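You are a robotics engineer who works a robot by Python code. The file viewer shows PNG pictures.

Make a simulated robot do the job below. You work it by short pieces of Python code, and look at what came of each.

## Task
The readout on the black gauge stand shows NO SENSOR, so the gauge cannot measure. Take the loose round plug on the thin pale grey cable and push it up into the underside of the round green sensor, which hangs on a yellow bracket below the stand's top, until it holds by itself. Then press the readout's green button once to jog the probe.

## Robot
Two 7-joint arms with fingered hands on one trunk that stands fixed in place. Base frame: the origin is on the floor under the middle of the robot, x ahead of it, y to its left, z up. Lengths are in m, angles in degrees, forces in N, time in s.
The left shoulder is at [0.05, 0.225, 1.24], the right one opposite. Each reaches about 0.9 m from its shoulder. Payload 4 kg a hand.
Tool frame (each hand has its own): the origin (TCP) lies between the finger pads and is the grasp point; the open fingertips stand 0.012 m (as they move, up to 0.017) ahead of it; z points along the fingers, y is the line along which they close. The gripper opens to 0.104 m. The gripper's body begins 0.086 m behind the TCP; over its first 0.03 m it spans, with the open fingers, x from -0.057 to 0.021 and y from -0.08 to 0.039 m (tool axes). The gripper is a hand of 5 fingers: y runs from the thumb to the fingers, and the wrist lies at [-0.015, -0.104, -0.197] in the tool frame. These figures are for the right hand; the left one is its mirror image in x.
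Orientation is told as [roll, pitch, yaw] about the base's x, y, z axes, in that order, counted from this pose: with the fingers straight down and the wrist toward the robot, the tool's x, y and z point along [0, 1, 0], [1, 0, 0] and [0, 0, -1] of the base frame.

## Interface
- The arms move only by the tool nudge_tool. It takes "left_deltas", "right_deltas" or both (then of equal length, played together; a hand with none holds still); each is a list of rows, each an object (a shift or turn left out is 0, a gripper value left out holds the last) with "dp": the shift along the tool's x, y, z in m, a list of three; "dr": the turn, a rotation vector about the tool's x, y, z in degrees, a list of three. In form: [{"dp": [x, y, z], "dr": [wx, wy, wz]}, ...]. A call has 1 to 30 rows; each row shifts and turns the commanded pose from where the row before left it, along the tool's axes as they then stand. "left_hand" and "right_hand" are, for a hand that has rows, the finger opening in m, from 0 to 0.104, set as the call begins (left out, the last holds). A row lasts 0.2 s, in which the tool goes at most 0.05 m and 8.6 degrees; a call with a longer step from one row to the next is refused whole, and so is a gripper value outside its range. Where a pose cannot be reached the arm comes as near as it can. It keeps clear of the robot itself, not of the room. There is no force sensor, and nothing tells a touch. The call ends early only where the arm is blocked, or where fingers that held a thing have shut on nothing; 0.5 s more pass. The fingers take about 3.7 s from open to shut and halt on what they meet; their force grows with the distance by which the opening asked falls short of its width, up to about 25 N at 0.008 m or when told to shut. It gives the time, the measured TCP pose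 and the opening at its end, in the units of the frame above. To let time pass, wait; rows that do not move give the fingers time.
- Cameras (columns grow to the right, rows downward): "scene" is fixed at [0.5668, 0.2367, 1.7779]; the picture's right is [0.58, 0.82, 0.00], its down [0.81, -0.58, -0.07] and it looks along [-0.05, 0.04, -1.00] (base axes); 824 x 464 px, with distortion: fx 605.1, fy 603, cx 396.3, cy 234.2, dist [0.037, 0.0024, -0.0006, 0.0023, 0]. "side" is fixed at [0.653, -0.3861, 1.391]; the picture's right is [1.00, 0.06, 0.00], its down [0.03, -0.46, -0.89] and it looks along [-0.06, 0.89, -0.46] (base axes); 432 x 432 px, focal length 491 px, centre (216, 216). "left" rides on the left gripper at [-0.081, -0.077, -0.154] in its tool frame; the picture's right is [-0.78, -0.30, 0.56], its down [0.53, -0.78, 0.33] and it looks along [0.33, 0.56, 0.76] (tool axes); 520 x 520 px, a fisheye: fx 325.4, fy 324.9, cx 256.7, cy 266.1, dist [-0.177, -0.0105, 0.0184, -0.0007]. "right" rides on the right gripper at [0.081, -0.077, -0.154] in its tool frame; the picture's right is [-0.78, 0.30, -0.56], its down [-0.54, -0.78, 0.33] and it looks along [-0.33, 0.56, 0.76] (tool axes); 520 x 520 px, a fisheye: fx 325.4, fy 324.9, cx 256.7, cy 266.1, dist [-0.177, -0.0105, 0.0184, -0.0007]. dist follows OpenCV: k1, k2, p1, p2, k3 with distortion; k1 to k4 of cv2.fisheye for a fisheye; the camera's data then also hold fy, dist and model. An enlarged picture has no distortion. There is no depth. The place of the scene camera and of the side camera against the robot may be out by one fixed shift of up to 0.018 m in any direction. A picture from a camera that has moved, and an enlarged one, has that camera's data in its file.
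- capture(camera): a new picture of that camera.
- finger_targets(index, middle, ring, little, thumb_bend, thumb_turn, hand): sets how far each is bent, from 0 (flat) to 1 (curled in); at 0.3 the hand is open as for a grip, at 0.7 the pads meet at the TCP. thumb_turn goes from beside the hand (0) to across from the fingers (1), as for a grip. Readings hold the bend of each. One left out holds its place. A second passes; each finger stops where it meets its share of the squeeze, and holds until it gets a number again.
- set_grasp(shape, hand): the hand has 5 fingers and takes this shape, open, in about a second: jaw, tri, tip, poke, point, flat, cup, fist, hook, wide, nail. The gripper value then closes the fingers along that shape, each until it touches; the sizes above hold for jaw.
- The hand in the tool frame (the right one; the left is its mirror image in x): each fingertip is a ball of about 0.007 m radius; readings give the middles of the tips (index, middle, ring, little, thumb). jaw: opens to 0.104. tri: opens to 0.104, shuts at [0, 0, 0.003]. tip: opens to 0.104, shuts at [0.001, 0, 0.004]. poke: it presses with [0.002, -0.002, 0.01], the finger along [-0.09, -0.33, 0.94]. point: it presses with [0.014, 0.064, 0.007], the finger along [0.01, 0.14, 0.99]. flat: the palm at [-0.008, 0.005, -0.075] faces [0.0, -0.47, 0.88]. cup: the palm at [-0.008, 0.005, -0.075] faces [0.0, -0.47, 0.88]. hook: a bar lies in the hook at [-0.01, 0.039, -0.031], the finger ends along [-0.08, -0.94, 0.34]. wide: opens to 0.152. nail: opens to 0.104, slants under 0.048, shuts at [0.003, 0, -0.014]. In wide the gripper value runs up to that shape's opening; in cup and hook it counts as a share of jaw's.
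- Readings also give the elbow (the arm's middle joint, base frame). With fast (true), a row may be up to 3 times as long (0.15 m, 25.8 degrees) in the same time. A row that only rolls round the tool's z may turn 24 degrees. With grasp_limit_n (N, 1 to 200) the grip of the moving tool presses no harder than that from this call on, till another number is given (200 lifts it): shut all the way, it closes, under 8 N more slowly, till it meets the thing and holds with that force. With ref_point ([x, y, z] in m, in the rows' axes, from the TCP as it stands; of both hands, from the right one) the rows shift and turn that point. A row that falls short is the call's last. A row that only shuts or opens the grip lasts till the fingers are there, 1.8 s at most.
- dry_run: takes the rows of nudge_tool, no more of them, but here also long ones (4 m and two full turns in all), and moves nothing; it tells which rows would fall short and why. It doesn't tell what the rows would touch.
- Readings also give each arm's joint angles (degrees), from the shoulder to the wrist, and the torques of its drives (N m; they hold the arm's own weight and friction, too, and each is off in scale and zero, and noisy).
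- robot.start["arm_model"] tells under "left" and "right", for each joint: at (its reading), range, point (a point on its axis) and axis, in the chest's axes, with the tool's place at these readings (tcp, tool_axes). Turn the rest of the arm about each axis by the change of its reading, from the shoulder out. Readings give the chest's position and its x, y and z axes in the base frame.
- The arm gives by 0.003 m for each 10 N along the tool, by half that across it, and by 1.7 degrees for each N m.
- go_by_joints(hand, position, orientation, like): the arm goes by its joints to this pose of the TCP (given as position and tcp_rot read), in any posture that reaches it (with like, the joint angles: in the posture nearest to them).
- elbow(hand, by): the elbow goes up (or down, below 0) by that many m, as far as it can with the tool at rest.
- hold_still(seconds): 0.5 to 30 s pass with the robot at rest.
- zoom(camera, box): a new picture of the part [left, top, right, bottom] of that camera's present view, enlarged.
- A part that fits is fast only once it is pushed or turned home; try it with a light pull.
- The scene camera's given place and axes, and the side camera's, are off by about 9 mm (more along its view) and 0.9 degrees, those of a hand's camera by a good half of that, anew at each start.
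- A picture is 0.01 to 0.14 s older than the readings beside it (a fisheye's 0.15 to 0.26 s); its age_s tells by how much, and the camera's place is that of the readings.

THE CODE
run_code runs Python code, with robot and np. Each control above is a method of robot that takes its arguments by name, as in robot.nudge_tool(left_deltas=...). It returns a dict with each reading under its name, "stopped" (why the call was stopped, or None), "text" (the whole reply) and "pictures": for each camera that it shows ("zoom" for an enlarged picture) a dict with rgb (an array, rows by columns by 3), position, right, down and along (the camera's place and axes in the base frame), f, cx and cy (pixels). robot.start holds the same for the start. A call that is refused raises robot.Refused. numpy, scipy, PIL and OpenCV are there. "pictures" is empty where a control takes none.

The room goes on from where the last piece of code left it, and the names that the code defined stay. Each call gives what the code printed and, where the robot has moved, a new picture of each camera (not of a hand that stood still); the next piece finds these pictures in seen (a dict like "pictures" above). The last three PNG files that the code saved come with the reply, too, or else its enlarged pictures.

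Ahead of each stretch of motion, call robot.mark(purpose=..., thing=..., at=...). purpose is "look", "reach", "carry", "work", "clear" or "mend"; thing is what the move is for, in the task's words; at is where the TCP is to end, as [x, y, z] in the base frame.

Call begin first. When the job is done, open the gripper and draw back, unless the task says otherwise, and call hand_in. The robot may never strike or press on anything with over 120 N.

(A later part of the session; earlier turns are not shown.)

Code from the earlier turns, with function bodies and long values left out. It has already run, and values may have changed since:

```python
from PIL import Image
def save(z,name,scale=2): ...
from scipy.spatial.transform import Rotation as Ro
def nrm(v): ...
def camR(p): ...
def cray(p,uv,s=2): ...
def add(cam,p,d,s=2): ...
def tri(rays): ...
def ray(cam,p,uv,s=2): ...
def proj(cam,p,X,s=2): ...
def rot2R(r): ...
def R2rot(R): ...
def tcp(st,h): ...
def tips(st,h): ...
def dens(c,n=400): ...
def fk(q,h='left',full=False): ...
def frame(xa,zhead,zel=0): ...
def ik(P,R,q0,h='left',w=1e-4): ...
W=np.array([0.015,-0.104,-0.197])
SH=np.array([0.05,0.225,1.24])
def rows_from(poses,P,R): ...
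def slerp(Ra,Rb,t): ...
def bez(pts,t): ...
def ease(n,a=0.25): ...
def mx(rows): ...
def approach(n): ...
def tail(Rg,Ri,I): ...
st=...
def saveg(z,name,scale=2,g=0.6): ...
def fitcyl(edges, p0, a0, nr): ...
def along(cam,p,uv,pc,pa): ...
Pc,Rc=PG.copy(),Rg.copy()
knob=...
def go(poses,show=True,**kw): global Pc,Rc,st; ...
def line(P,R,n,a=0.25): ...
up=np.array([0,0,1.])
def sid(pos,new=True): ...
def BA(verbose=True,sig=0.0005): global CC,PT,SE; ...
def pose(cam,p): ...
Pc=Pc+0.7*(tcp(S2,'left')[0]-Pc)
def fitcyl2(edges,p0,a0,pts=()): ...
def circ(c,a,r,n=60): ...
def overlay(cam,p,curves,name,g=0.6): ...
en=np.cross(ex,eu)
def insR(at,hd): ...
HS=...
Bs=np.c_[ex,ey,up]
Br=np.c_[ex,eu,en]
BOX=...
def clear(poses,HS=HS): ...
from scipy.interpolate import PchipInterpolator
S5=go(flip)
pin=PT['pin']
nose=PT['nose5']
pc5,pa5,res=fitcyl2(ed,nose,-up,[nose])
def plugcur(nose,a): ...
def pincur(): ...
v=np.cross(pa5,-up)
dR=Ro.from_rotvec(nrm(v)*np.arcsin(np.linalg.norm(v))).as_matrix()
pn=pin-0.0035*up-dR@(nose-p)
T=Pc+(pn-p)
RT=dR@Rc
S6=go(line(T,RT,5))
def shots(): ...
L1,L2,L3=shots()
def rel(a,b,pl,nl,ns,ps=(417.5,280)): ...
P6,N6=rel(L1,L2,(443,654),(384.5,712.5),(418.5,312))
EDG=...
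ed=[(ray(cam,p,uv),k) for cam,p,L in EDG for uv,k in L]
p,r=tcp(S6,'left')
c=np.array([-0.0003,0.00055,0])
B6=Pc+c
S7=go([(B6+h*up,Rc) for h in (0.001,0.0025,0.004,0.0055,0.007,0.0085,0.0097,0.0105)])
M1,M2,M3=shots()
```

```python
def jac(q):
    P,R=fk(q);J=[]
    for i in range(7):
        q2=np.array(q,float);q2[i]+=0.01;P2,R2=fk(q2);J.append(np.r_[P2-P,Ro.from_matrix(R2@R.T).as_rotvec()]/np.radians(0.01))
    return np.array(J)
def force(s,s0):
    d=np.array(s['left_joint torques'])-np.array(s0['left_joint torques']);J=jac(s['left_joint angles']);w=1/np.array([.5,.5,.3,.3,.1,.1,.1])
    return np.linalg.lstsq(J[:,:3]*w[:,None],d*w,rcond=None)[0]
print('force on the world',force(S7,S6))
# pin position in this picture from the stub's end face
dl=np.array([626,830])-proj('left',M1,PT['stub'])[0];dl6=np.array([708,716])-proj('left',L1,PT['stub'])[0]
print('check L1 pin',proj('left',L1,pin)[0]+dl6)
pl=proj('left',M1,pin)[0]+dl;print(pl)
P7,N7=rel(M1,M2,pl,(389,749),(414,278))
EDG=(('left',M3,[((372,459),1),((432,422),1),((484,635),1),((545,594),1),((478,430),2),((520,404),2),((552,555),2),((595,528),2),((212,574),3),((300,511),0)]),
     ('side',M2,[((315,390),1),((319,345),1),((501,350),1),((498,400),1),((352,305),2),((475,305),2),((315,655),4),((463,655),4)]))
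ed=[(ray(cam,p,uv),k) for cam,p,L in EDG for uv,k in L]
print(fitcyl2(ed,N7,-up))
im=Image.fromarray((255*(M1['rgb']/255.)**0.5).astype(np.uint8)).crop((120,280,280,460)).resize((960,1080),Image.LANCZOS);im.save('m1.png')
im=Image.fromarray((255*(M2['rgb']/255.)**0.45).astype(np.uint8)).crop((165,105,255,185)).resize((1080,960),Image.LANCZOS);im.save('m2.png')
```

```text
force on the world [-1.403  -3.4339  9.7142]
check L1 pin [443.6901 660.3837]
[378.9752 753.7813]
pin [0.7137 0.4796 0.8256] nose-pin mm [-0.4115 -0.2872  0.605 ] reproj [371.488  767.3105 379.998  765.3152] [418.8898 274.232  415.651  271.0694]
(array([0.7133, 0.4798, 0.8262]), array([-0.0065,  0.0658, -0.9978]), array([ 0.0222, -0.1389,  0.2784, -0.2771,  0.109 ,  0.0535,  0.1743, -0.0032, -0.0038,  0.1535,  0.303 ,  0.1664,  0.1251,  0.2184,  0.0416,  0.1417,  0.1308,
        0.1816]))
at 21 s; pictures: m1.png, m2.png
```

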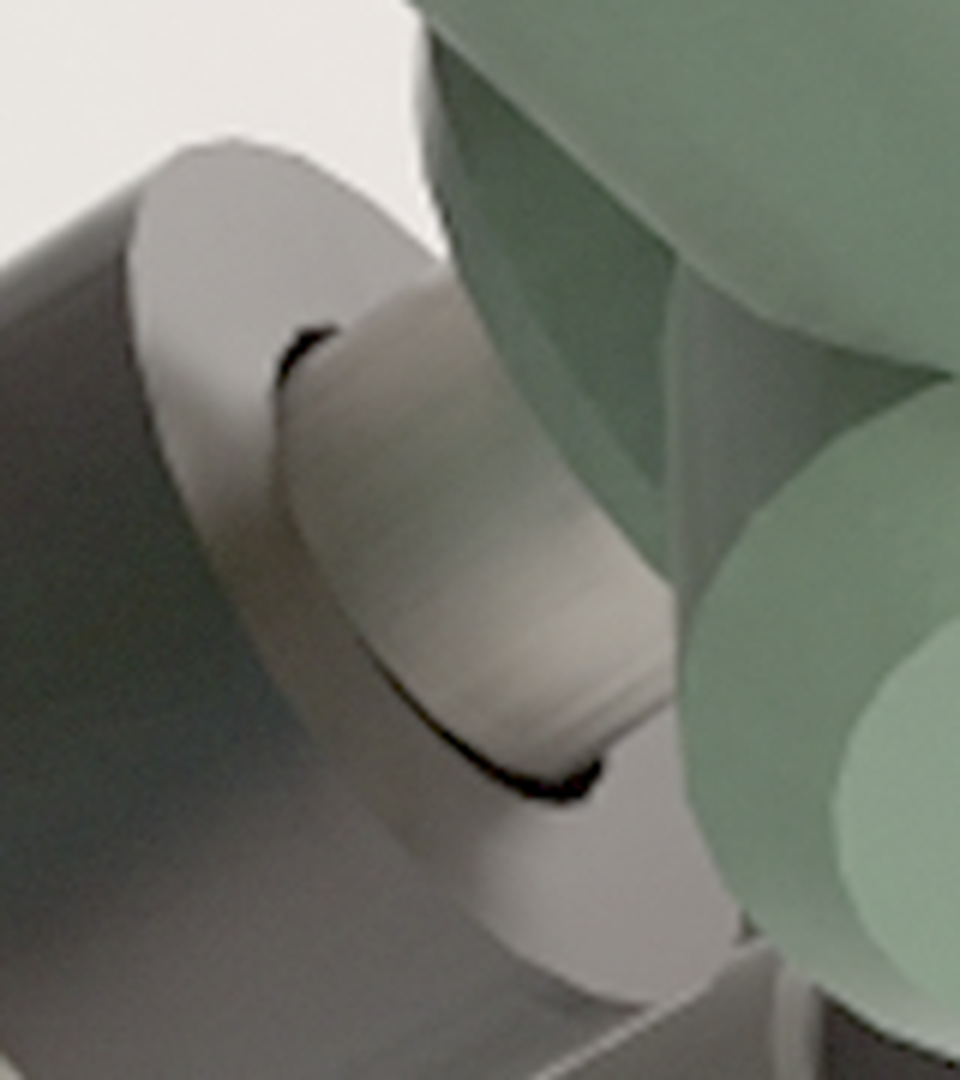

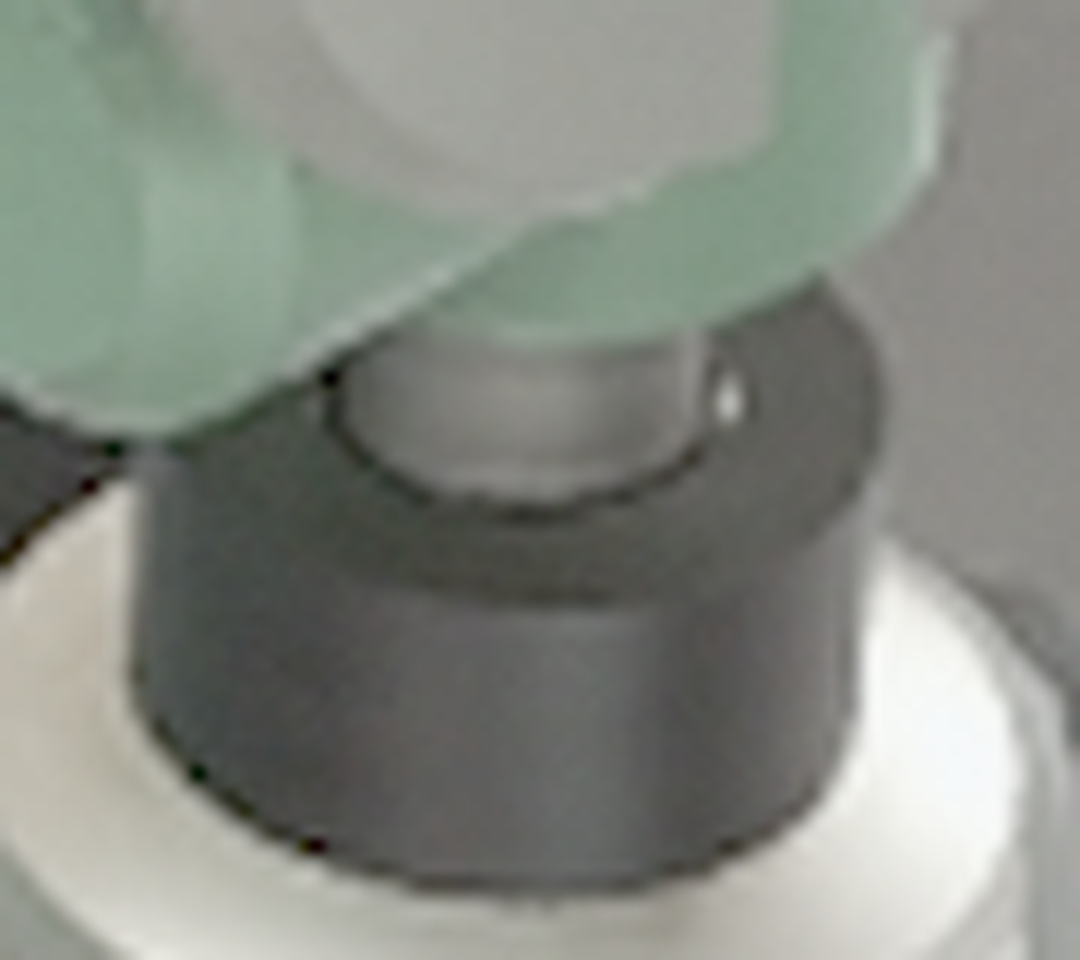

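```python
a7=nrm([-0.0065,0.0658,-0.9978])
v=np.cross(a7,-up);dR=Ro.from_rotvec(v).as_matrix()
p,r=tcp(S7,'left');arm=pin-p
T=Pc+(arm-dR@arm)+np.array([0.0004,0.0005,0.0]);RT=dR@Rc
ps=[(Pc+(T-Pc)*a+h*up,slerp(Rc,RT,a)) for a,h in ((.3,0.0003),(.65,0.0008),(1,0.0015),(1,0.0025),(1,0.0035),(1,0.0045))]
robot.mark(purpose='work',thing='the round plug, pushed up into the green sensor',at=[float(v) for v in p+(T-Pc)+0.005*up])
S8=go(ps);print('force',force(S8,S6))
N1,N2,N3=shots()
```

```text
(6, np.float64(0.001000000000000001), np.float64(1.3259597556710472)) stopped None pos [0.7119 0.4844 0.7986] err mm [-0.3188  4.1838 -8.0592] rot err [-0.2668  0.6923  0.182 ] open 0.012
[26.6, 27.3, -25.1, 43.3, 92.4, 27.5, 41.1] [21.82, 7.86, 4.63, 12.5, -1.49, 2.14, 0.41] [[-0.0092, 0.0126, 0.004], [0.0054, 0.0135, 0.0032], [0.0252, -0.0046, -0.066], [0.0371, -0.0057, -0.0699], [0.0039, -0.0152, 0.0025]]
force [-3.6385 -6.0956 15.7528]
at 23 s; pictures: scene, left, side, k1.png, k2.png, k3.png
```

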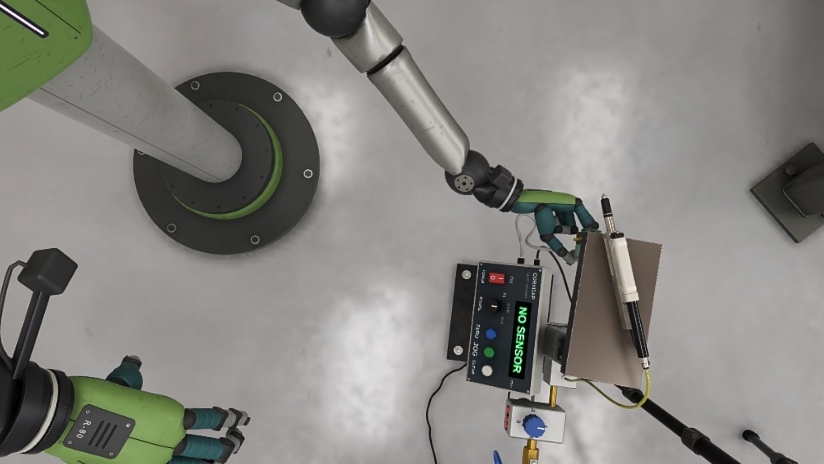

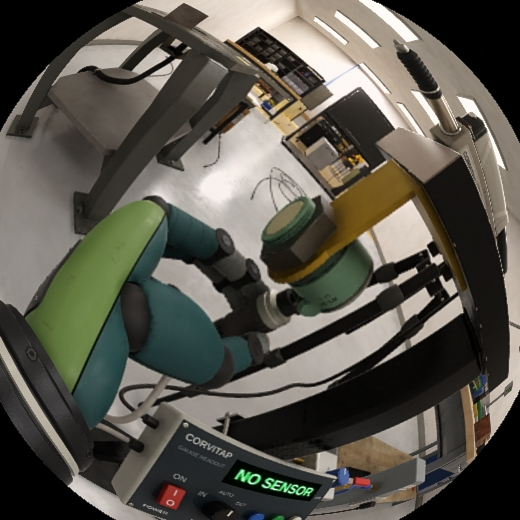

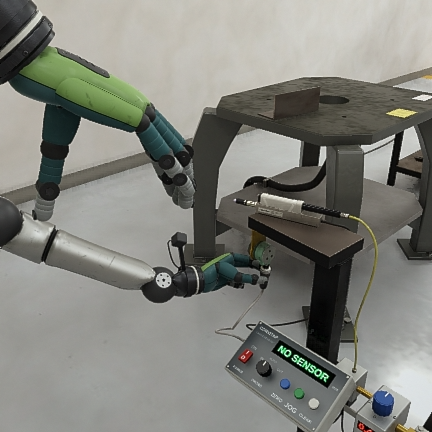

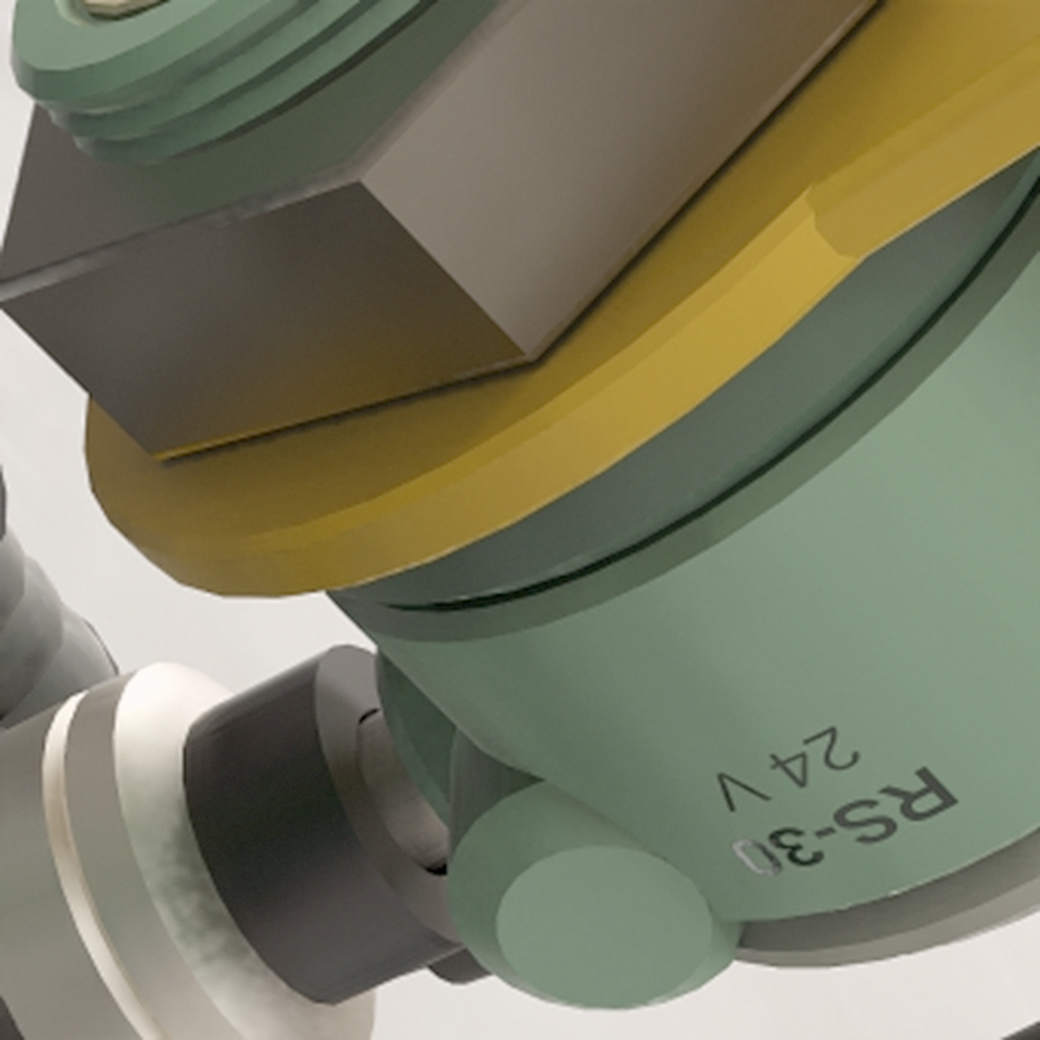

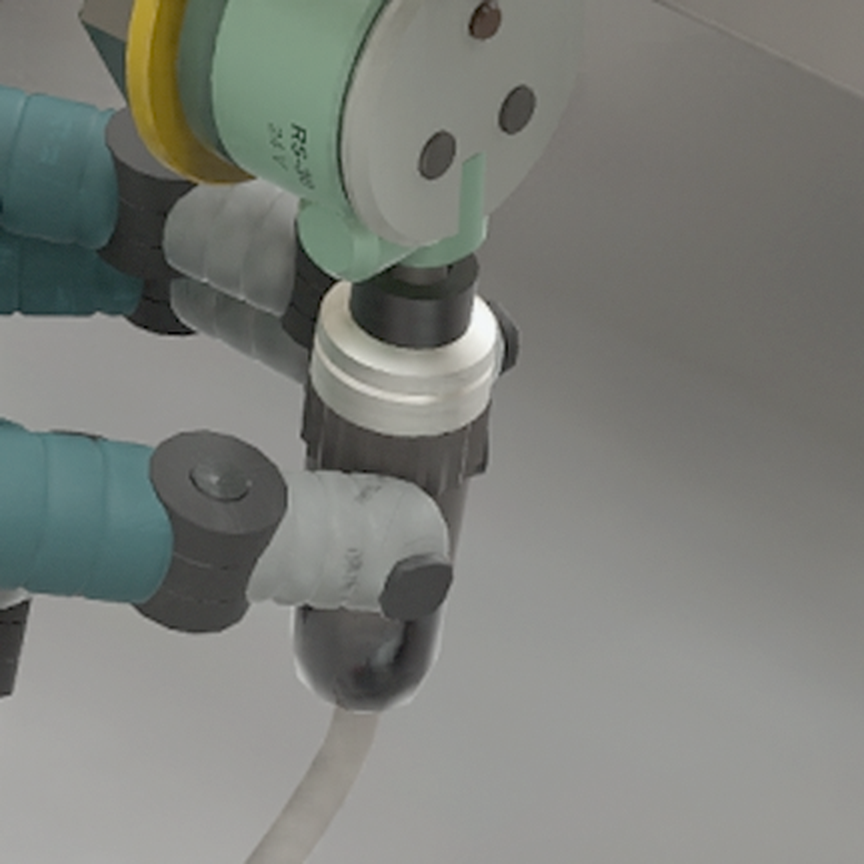

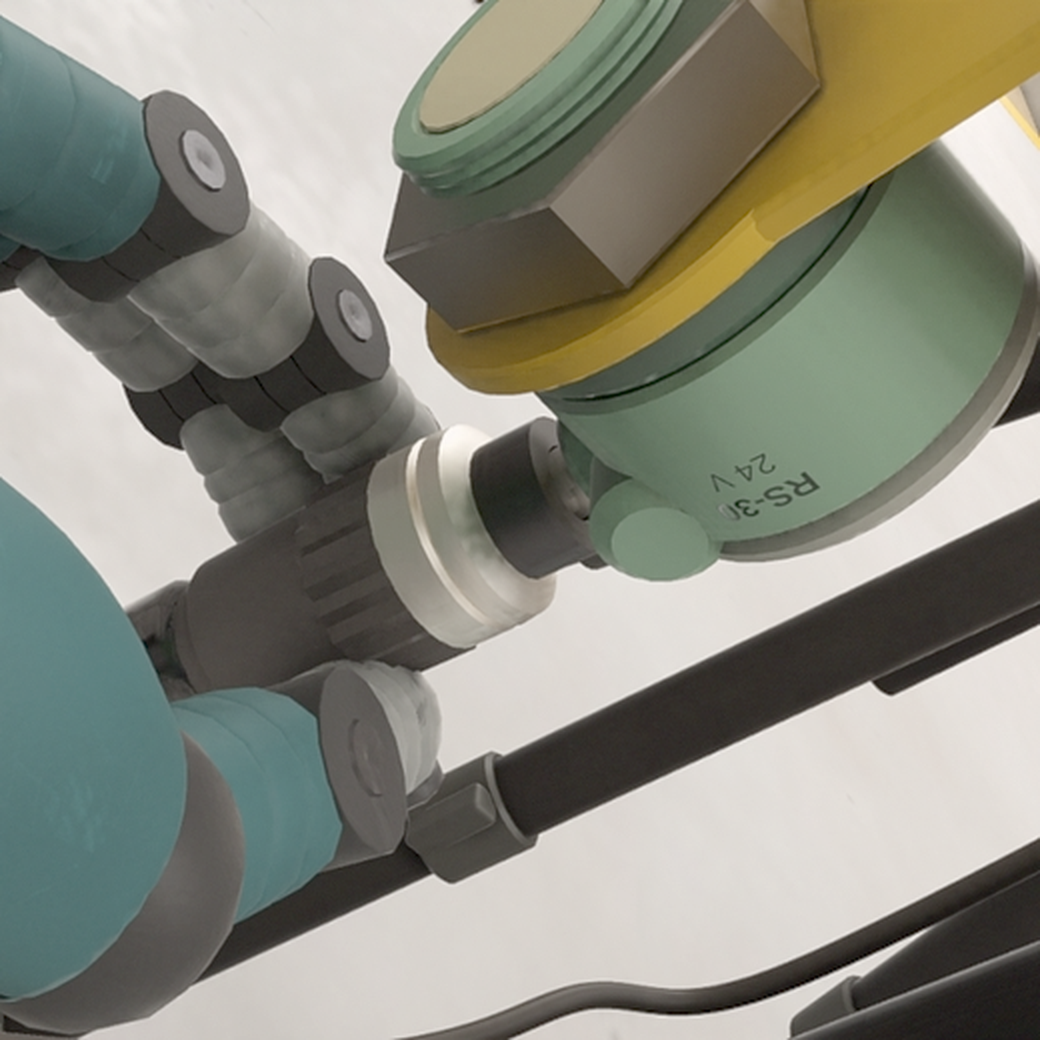

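```python
def anchor(p,uv,X):
    # copy of picture p, shifted so that point X lies on the ray through uv
    o,d=ray('left',p,uv);e=(X-o)-d*((X-o)@d);return e
def shifted(rr,e): return rr[0]+e,rr[1]
e=anchor(N1,(604,923),PT['stub']);print(e)
N8=tri([shifted(ray('left',N1,(409,791)),e),ray('side',N2,(416,267))]);print((N8-pin)*1000)
EL=[((380,459),1),((440,430),1),((476,645),1),((540,611),1),((487,443),2),((530,421),2),((548,574),2),((590,553),2),((205,560),3),((298,509),0)]
ES=[((309,378),1),((315,335),1),((497,345),1),((492,392),1),((350,295),2),((474,300),2),((293,640),4),((440,645),4)]
ed=[(shifted(ray('left',N3,uv),e),k) for uv,k in EL]+[(ray('side',N2,uv),k) for uv,k in ES]
q8,a8,res=fitcyl2(ed,N8,-up);print(q8-pin,a8,res)
p,r=tcp(S8,'left');print(r.T@(N8-p),r.T@a8)
J=jac(S8['left_joint angles']);print(J)
```

```text
[-0.      0.0001  0.    ]
[-0.0324 -0.3097  2.2519]
[-0.0001 -0.0001  0.0023] [-0.0552  0.0758 -0.9956] [ 0.0938 -0.0801  0.2233 -0.2768  0.0324  0.0621  0.17    0.0044  0.0581 -0.0266  0.2356  0.1635  0.0884  0.2636  0.1182  0.152   0.0608  0.0918]
[-0.0282 -0.0064 -0.0008] [0.9907 0.1295 0.0418]
[[ 0.4397  0.      0.6608  0.     -1.      0.    ]
 [-0.1155  0.6891  0.2306  0.8941  0.      0.4478]
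 [-0.0032  0.35    0.2004 -0.398  -0.4586  0.7946]
 [ 0.1926 -0.3148  0.385  -0.1933 -0.8047 -0.5613]
 [-0.0276  0.0768 -0.0457 -0.9047 -0.0752  0.4194]
 [-0.0427  0.1619  0.1444  0.3875 -0.5546  0.7364]
 [-0.0025  0.0148  0.0352 -0.8843 -0.4494  0.1268]]
at 23 s; pictures: none, as the robot has not moved
```

```python
c=np.array([0.0027,-0.0028,0])
ps=[(Pc+c*a+h*up,Rc) for a,h in ((.3,0.0003),(.6,0.0008),(.85,0.0015),(1,0.0023),(1,0.0031),(1,0.0038))]
robot.mark(purpose='work',thing='the round plug, pushed up into the green sensor',at=[0.7137,0.4823,0.8020])
S9=go(ps);print('force',force(S9,S6))
O1,O2,O3=shots()
```

```text
(6, np.float64(0.0012695274711482347), np.float64(0.0)) stopped None pos [0.715  0.4808 0.8058] err mm [ 0.0812  3.3838 -4.6592] rot err [-0.2361  0.282   0.1067] open 0.0128
[26.9, 27.0, -24.6, 43.8, 92.9, 27.5, 40.1] [24.5, 8.77, 5.75, 13.93, -1.6, 2.52, 0.47] [[-0.0102, 0.0117, 0.0039], [0.0106, 0.0143, 0.0031], [0.0252, -0.0046, -0.066], [0.0371, -0.0057, -0.0699], [0.0054, -0.014, 0.002]]
force [-1.5426 -5.1283 18.6003]
at 24 s; pictures: scene, left, side, k1.png, k2.png, k3.png
```

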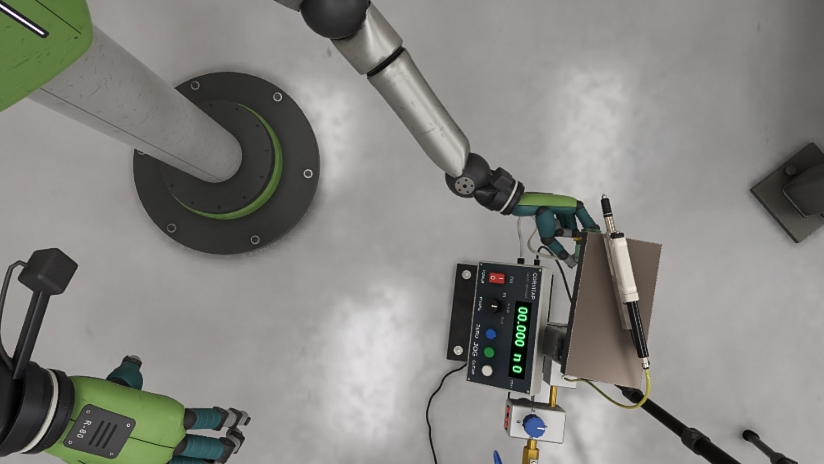

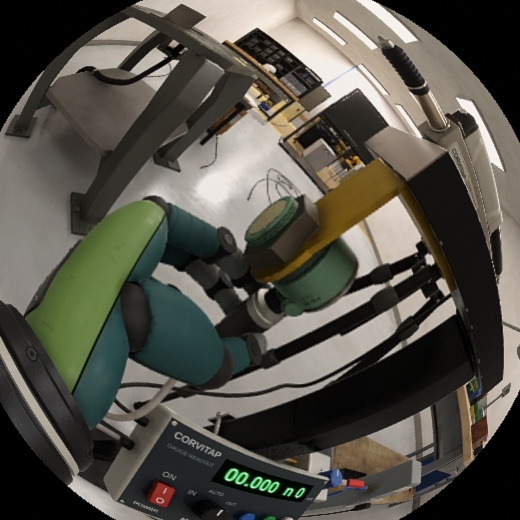

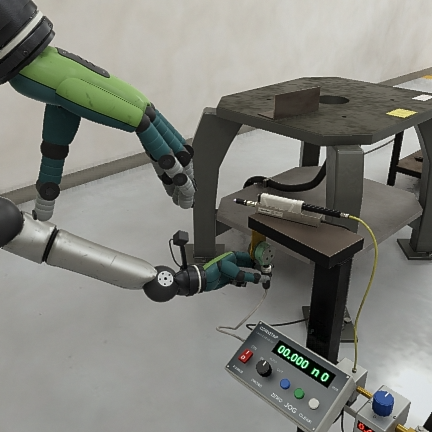

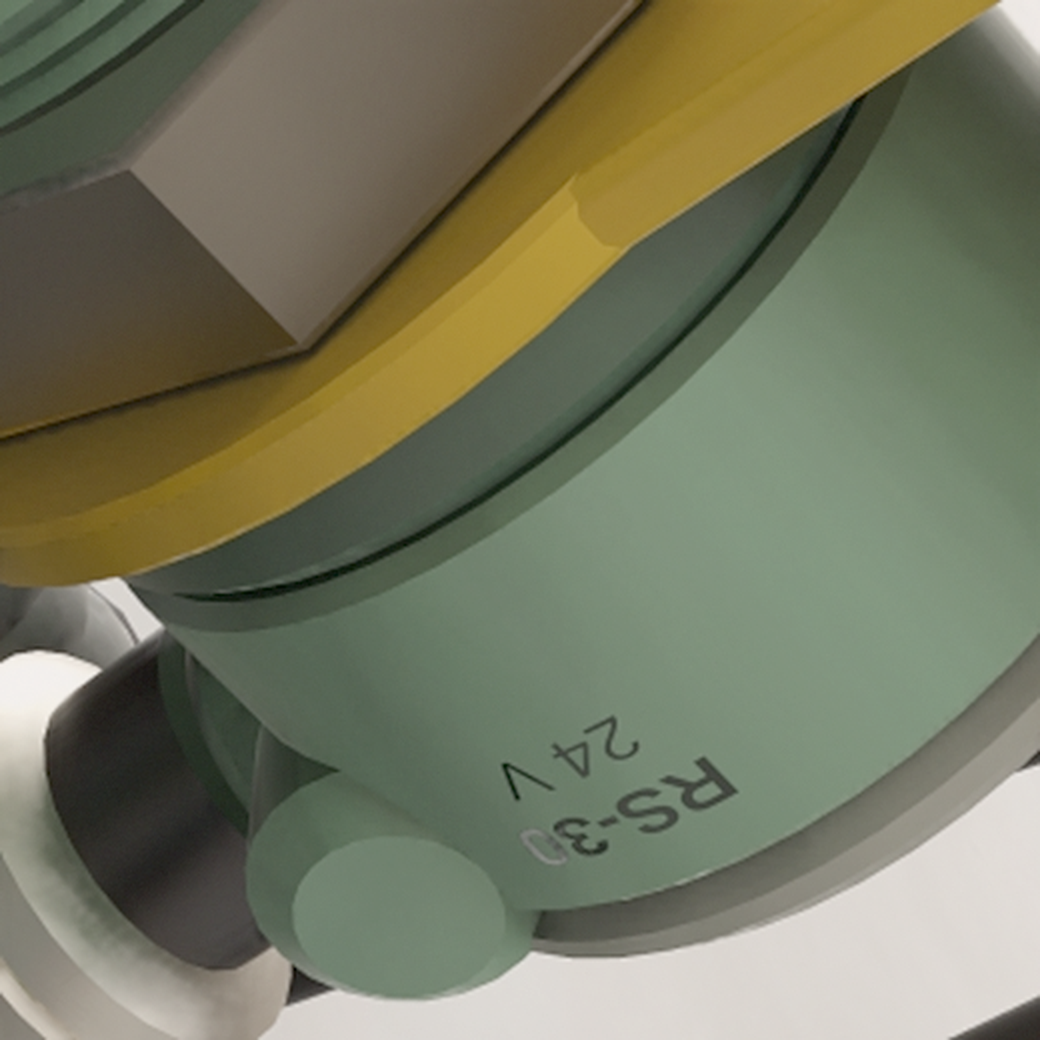

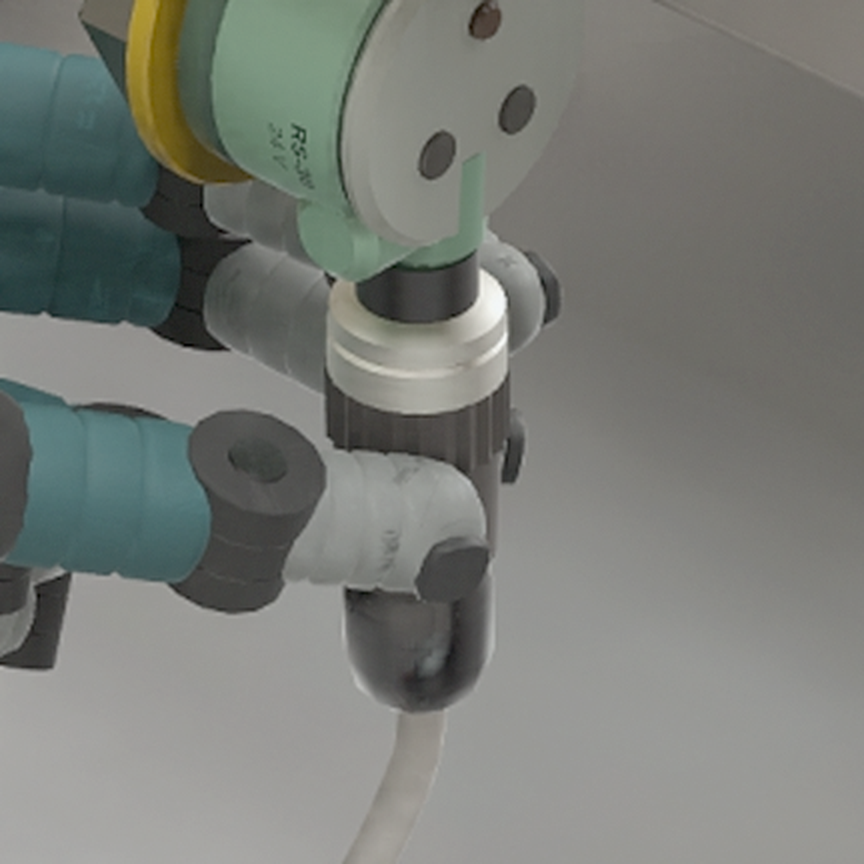

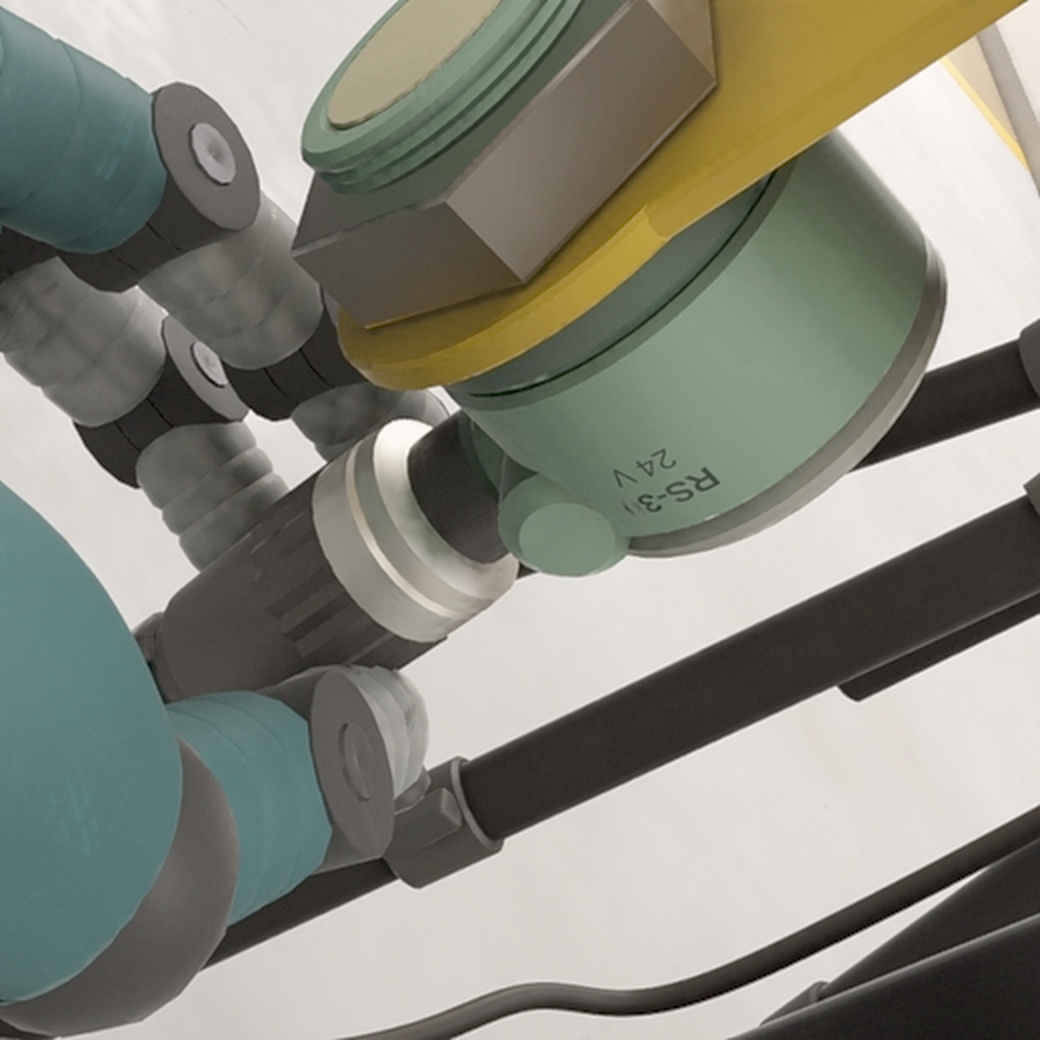

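```python
robot.mark(purpose='work',thing='the round plug, checked with a light pull',at=[0.714,0.482,0.7995])
c=np.array([-0.0015,0.0015,-0.005])
S10=go([(Pc+c*a,Rc) for a in (.25,.5,.75,1)]);F=force(S10,S6);print('force',F)
k=0
while F[2]>-3 and k<4 and st['left_position'][2]>0.7995:
    d=float(np.clip((F[2]+4)*0.0003,0.001,0.003))
    S10=go([(Pc-d*a*up,Rc) for a in (.5,1)]);F=force(S10,S6);print(d,'force',F);k+=1
Q1,Q2,Q3=shots()
```

```text
(4, np.float64(0.0013578475614001125), np.float64(0.0)) stopped None pos [0.7151 0.4807 0.8056] err mm [1.6812 1.7838 0.1408] rot err [-0.1717  0.0684  0.0188] open 0.0128
[27.2, 27.0, -25.1, 43.1, 91.8, 27.8, 41.6] [20.01, 7.75, 4.9, 8.94, -1.04, 2.03, 0.32] [[-0.0102, 0.0117, 0.0039], [0.0106, 0.0143, 0.0031], [0.0252, -0.0046, -0.066], [0.0371, -0.0057, -0.0699], [0.0054, -0.014, 0.002]]
force [-0.734  -1.819  10.0548]
(2, np.float64(0.0015000000000000568), np.float64(0.0)) stopped None pos [0.7148 0.4806 0.8054] err mm [1.3812 1.6838 2.9408] rot err [ 0.0082 -0.0644  0.0246] open 0.0128
[27.6, 26.9, -25.7, 42.1, 90.8, 28.1, 42.9] [13.02, 5.77, 3.02, 4.75, -0.46, 0.79, 0.03] [[-0.0109, 0.0118, 0.0038], [0.0106, 0.0143, 0.0031], [0.0252, -0.0046, -0.066], [0.0371, -0.0057, -0.0699], [0.0052, -0.0132, 0.002]]
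0.003 force [-2.3507 -1.4522  0.4052]
(2, np.float64(0.0006607796207336313), np.float64(0.0)) stopped None pos [0.7146 0.4803 0.8049] err mm [1.1812 1.3838 3.7624] rot err [ 0.1413  0.1148 -0.1868] open 0.0129
[27.6, 26.9, -25.7, 42.1, 90.8, 28.0, 42.9] [11.01, 6.06, 2.53, 3.65, -0.21, 0.45, -0.13] [[-0.0109, 0.0131, 0.0042], [0.0106, 0.0143, 0.0031], [0.0252, -0.0046, -0.066], [0.0371, -0.0057, -0.0699], [0.0035, -0.0143, 0.002]]
0.001321559241467254 force [-2.289  -0.7364 -2.4981]
(2, np.float64(0.0005000000000000558), np.float64(0.0)) stopped None pos [0.7151 0.4803 0.8038] err mm [1.6812 1.3838 3.6624] rot err [ 0.1066 -0.0817 -0.0754] open 0.0129
[27.7, 26.9, -25.8, 41.9, 90.5, 28.2, 43.3] [9.3, 5.7, 2.68, 3.03, -0.06, 0.14, -0.23] [[-0.0106, 0.0129, 0.004], [0.0106, 0.0143, 0.0031], [0.0252, -0.0046, -0.066], [0.0371, -0.0057, -0.0699], [0.0035, -0.0143, 0.002]]
0.001 force [-2.1167 -0.3777 -4.5916]
at 27 s; pictures: scene, side, k1.png, k2.png, k3.png
```

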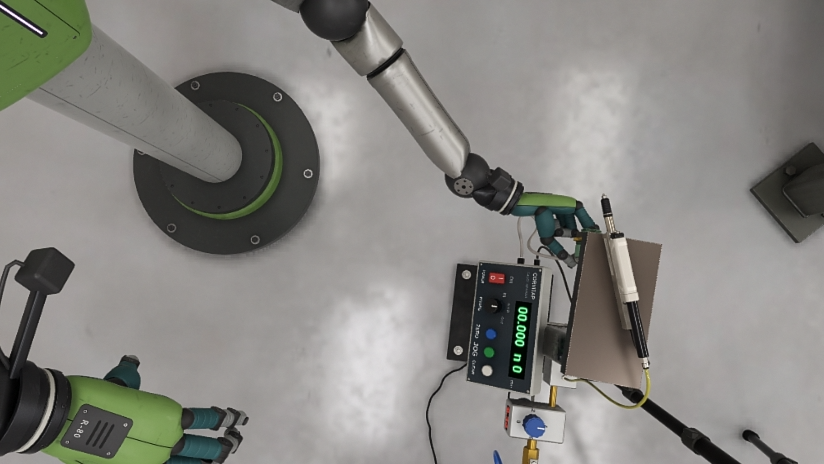

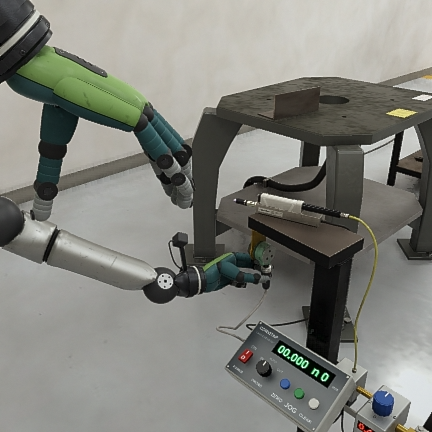

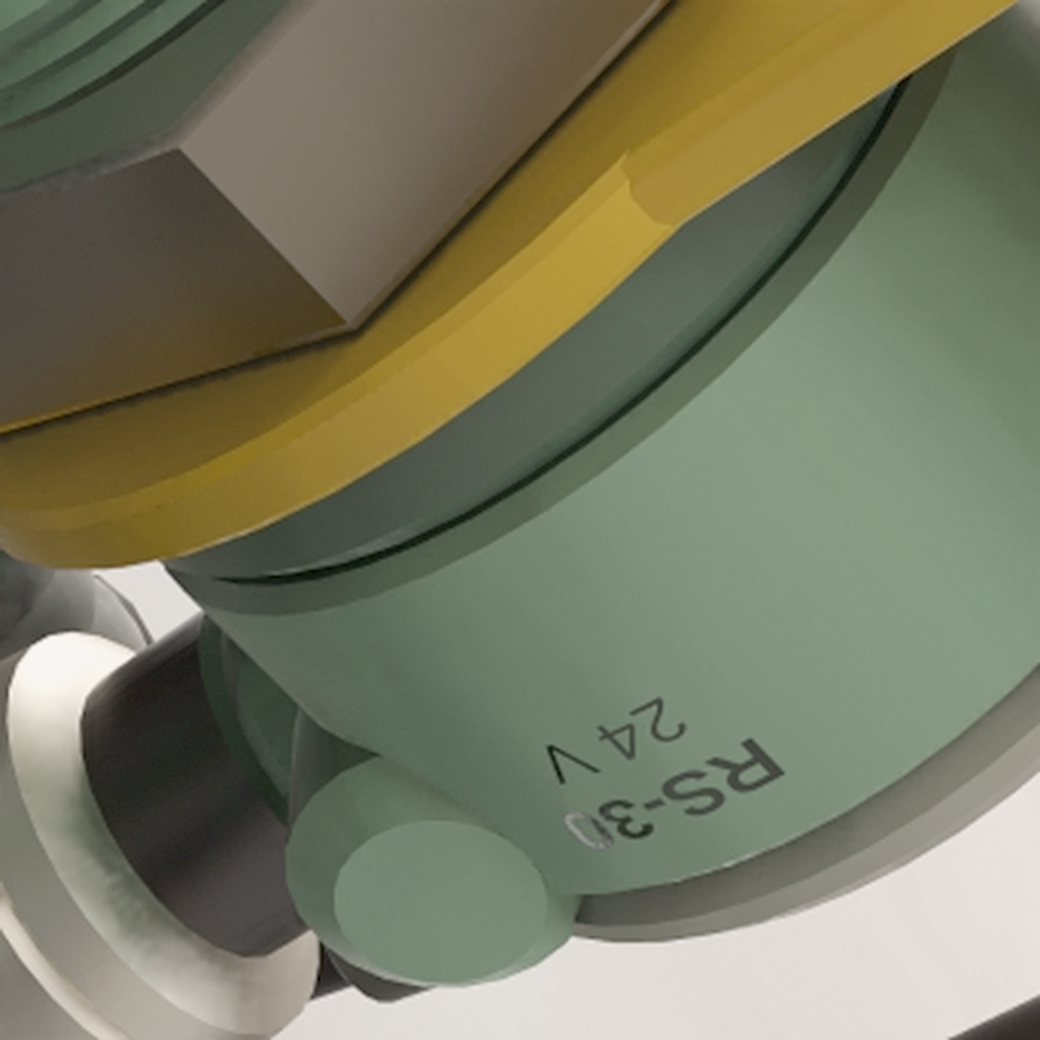

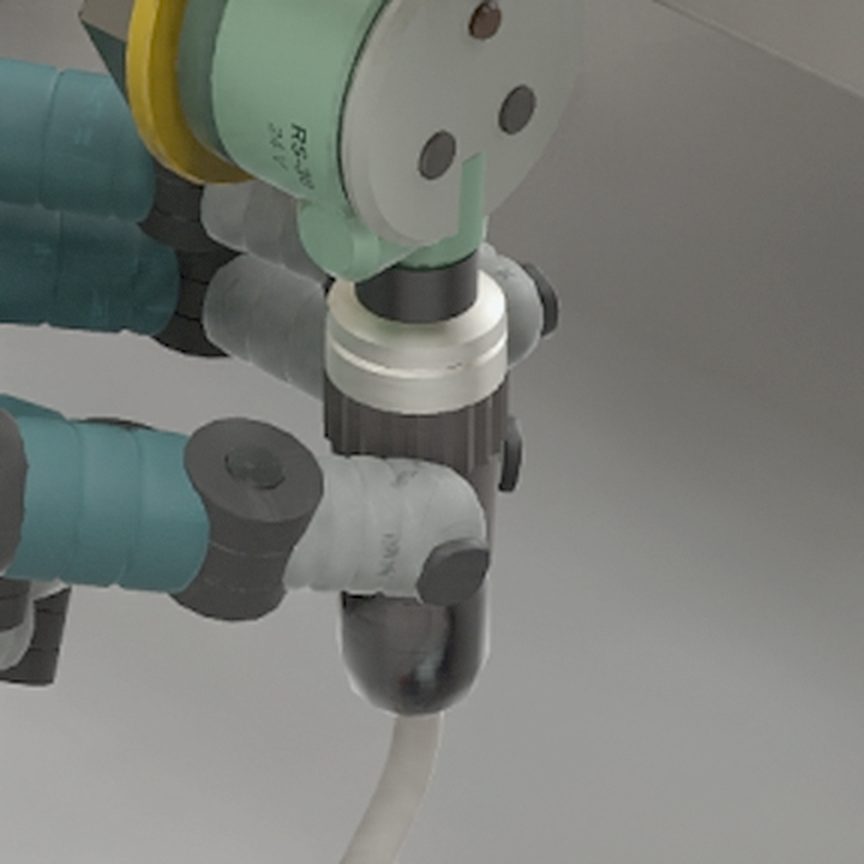

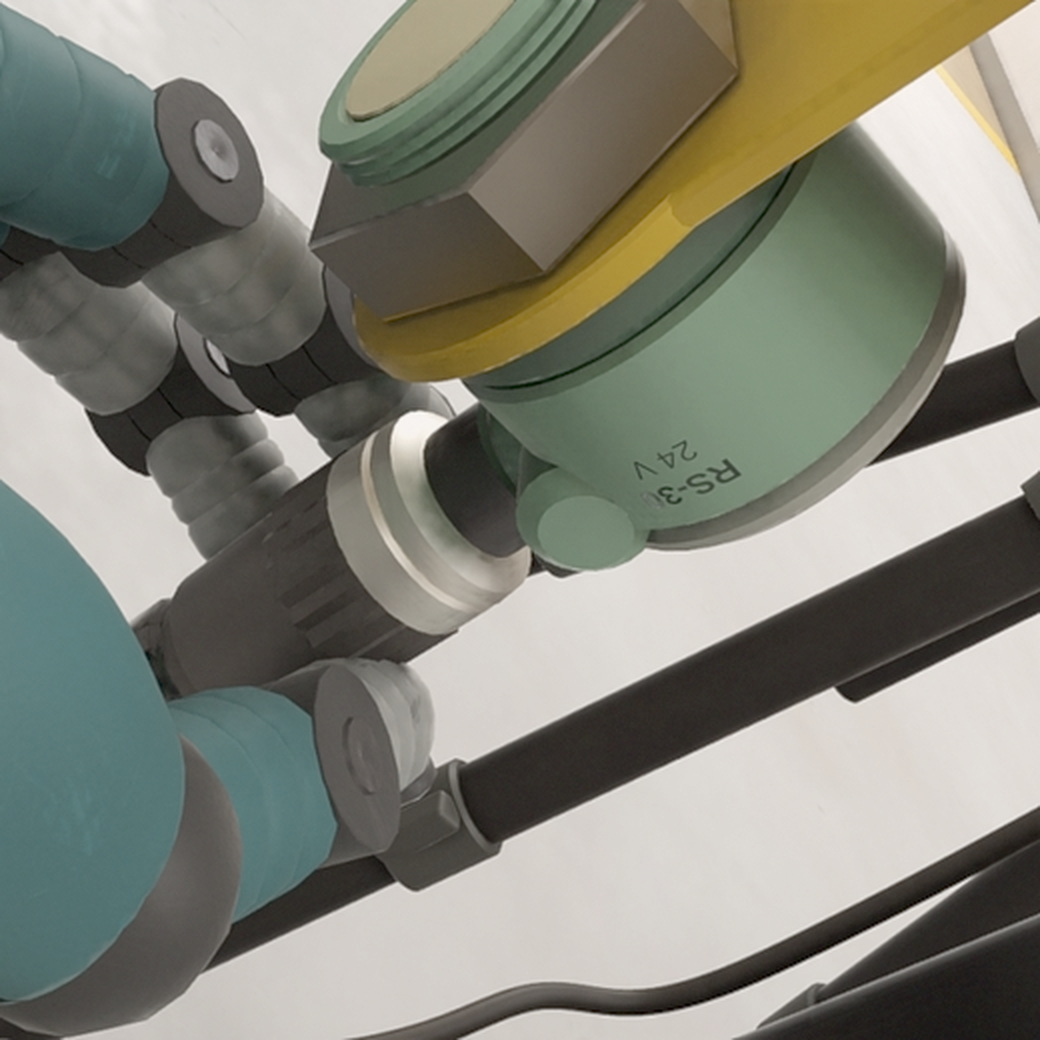

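```python
btn=PT['green'];tipl=np.array([-0.014,0.064,0.007]);fd=nrm([-0.01,0.14,0.99])
print('button height',(btn-PT['dBL'])@en,'knob',(knob-PT['dBL'])@en)
def pressR(roll):
    d=nrm(btn-SH);z=-en;y=nrm(d-z*(d@z));R=np.c_[np.cross(y,z),y,z]@Ro.from_rotvec([0,0,np.radians(roll)]).as_matrix()
    v=np.cross(fd,[0,0,1]);return R@Ro.from_rotvec(nrm(v)*np.arcsin(np.linalg.norm(v))).as_matrix()
for roll in (-30,-20,-10,0,10,20):
    R=pressR(roll);P=btn-0.005*en-R@tipl;print(roll,np.linalg.norm(P+R@W-SH),np.degrees(Ro.from_matrix(Rc.T@R).magnitude()),ik(P,R,np.array([30,15,-25,30,90,20,-70.]))[0].round(0))
Rp=pressR(0);HOV=btn+0.045*en-Rp@tipl;print(HOV,R2rot(Rp))
n=28
sp=PchipInterpolator([0,0.25,0.45,0.75,1],[Pc,Pc+[-0.052,0.007,-0.006],[0.635,0.45,0.788],[0.655,0.355,0.762],HOV])
tp=ease(n,0.18);tr_=np.r_[np.zeros(6),ease(n-6,0.2)]
way=[(sp(a),slerp(Rc,Rp,b)) for a,b in zip(tp,tr_)]
print(mx(rows_from(way,Pc,Rc)))
HO=HS.copy();HO[:4,1]+=0.015;HO[4:6,1]+=0.008;HO[12:14,1]-=0.015
BOX['plug']=(pin,Bs,[-0.009,-0.009,-0.08],[0.009,0.009,0]);BOX['buttons']=(btn,Br,[-0.045,-0.01,-0.01],[0.045,0.01,0])
clear(way,HO)
print(robot.dry_run(left_deltas=rows_from(way+[(HOV-0.052*en,Rp)],Pc,Rc))['text'])
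```

```text
button height 0.007518358994982443 knob 0.019904052207007708
-30 0.6623778734900636 116.14189485553403 [  36.    5.  -21.   34.  139.   32. -129.]
-20 0.6576290744348466 123.90505965192996 [  37.   11.  -35.   37.  157.   31. -140.]
-10 0.6562595588803174 131.8466781497117 [  36.    9.  -18.   38.  164.   27. -172.]
0 0.6583319437115766 139.9281302618621 [  37.   11.  -26.   37.  164.   26. -172.]
10 0.6637516405501792 148.1173495274355 [ 42.  14. -31.  33.  19. -27. -28.]
20 0.6722758150561512 156.38713799901788 [ 49.  16. -48.  26.  43. -26. -44.]
[0.7026 0.2914 0.7286] [ 28.7561  -2.4495 -21.6409]
(28, np.float64(0.01617103927432512), np.float64(7.934069241651989))
sensor [  7   8  11  13  15  18  19  20  21  20  17  11  12  19  22  30  40  50  64  80  85  92 104 117 128 137 143 145]
plate [ 93  94  97 100 103 105 107 108 108 106 100  93  87  83  84  90  93  99 106 108 111 114 119 124 128 132 135 135]
probe [ 95  97  99 103 108 113 118 117 114 110 106 104 102 102 104 109 113 118 125 128 133 142 155 168 177 184 188 190]
readout [69 72 75 79 80 81 83 84 86 88 91 93 90 85 80 76 74 75 75 75 74 71 67 63 59 56 54 53]
knob [133 134 135 137 140 142 144 145 145 143 139 135 130 124 116 108 100  90  78  68  60  53  48  43  40  40  41  41]
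switch [116 117 116 117 117 117 118 119 117 113 109 104  99  93  86  80  75  71  67  65  62  60  57  55  55  55  56  56]
plug [  7   7   8  11  16  23  29  34  37  37  37  39  38  36  38  43  52  63  77  92  99 105 115 126 137 145 150 151]
buttons [174 175 178 180 183 186 189 191 193 192 189 186 181 175 167 159 147 132 117 104  91  79  67  58  52  48  46  45]
every row is in reach
left fingertips at the last pose, as now bent (base frame): [[0.731, 0.301, 0.676], [0.738, 0.316, 0.686], [0.711, 0.306, 0.753], [0.712, 0.314, 0.762], [0.71, 0.321, 0.683]]
at 27 s; pictures: scene, side
```

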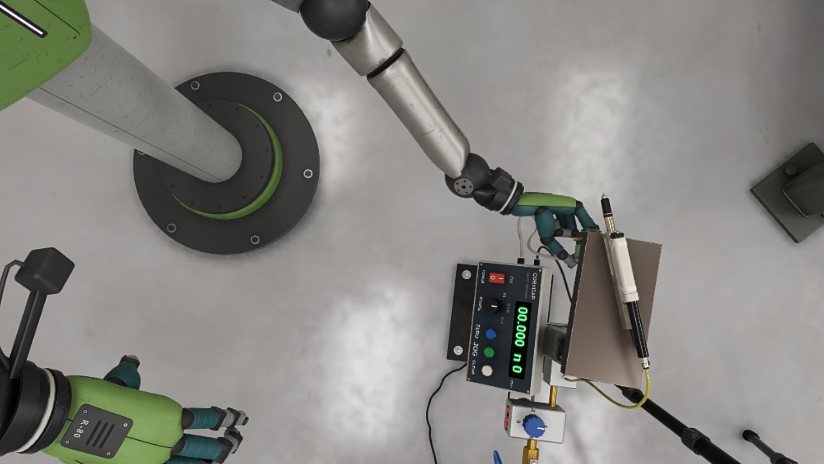

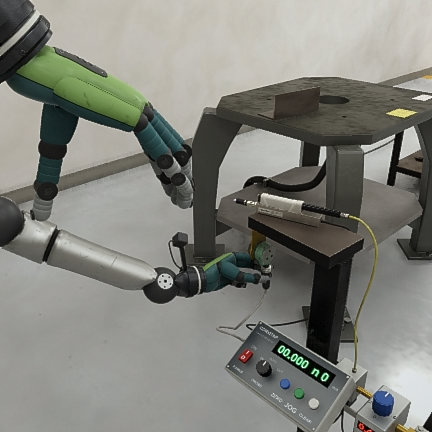

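```python
BK=Pc+np.array([-0.078,0.008,-0.010])
robot.mark(purpose='clear',thing='the round plug',at=[float(v) for v in BK])
S11=go([(Pc,Rc)],left_hand=0.044)
if S11['left_opening']>0.038:
    A=Pc.copy()
    S12=go([(bez([A,A+[-0.03,0.005,-0.006],BK],t),Rc) for t in ease(7)])
R1=saveg(robot.zoom(camera='side',box=[243,250,291,298]),'k2.png',g=0.6)
R2=saveg(robot.zoom(camera='left',box=[240,250,380,390]),'k3.png')
```

```text
(1, np.float64(0.0), np.float64(0.0)) stopped None pos [0.7155 0.4802 0.8006] err mm [2.0812 1.2838 0.4624] rot err [-0.0904 -0.047  -0.1753] open 0.0451
[27.7, 26.7, -26.1, 41.5, 90.3, 28.3, 43.8] [14.34, 6.93, 3.32, 5.11, -0.47, 0.86, -0.06] [[-0.0084, 0.0291, 0.0036], [0.0083, 0.0283, 0.0042], [0.0243, -0.0056, -0.0565], [0.0363, -0.0084, -0.0618], [0.0003, -0.0294, 0.0027]]
(7, np.float64(0.01619836882027961), np.float64(0.0)) stopped None pos [0.6347 0.4902 0.7899] err mm [-0.7188  3.2838 -0.2376] rot err [-0.0904 -0.0471 -0.0753] open 0.0444
[11.8, 32.7, -21.3, 60.2, 98.3, 31.1, 36.7] [10.57, 8.91, 4.01, 4.98, -0.68, 0.76, -0.03] [[-0.0084, 0.0291, 0.0036], [0.0083, 0.0283, 0.0042], [0.0252, -0.0066, -0.0563], [0.0363, -0.0084, -0.0618], [0.0003, -0.0294, 0.0027]]
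at 30 s; pictures: scene, left, side, k2.png, k3.png
```

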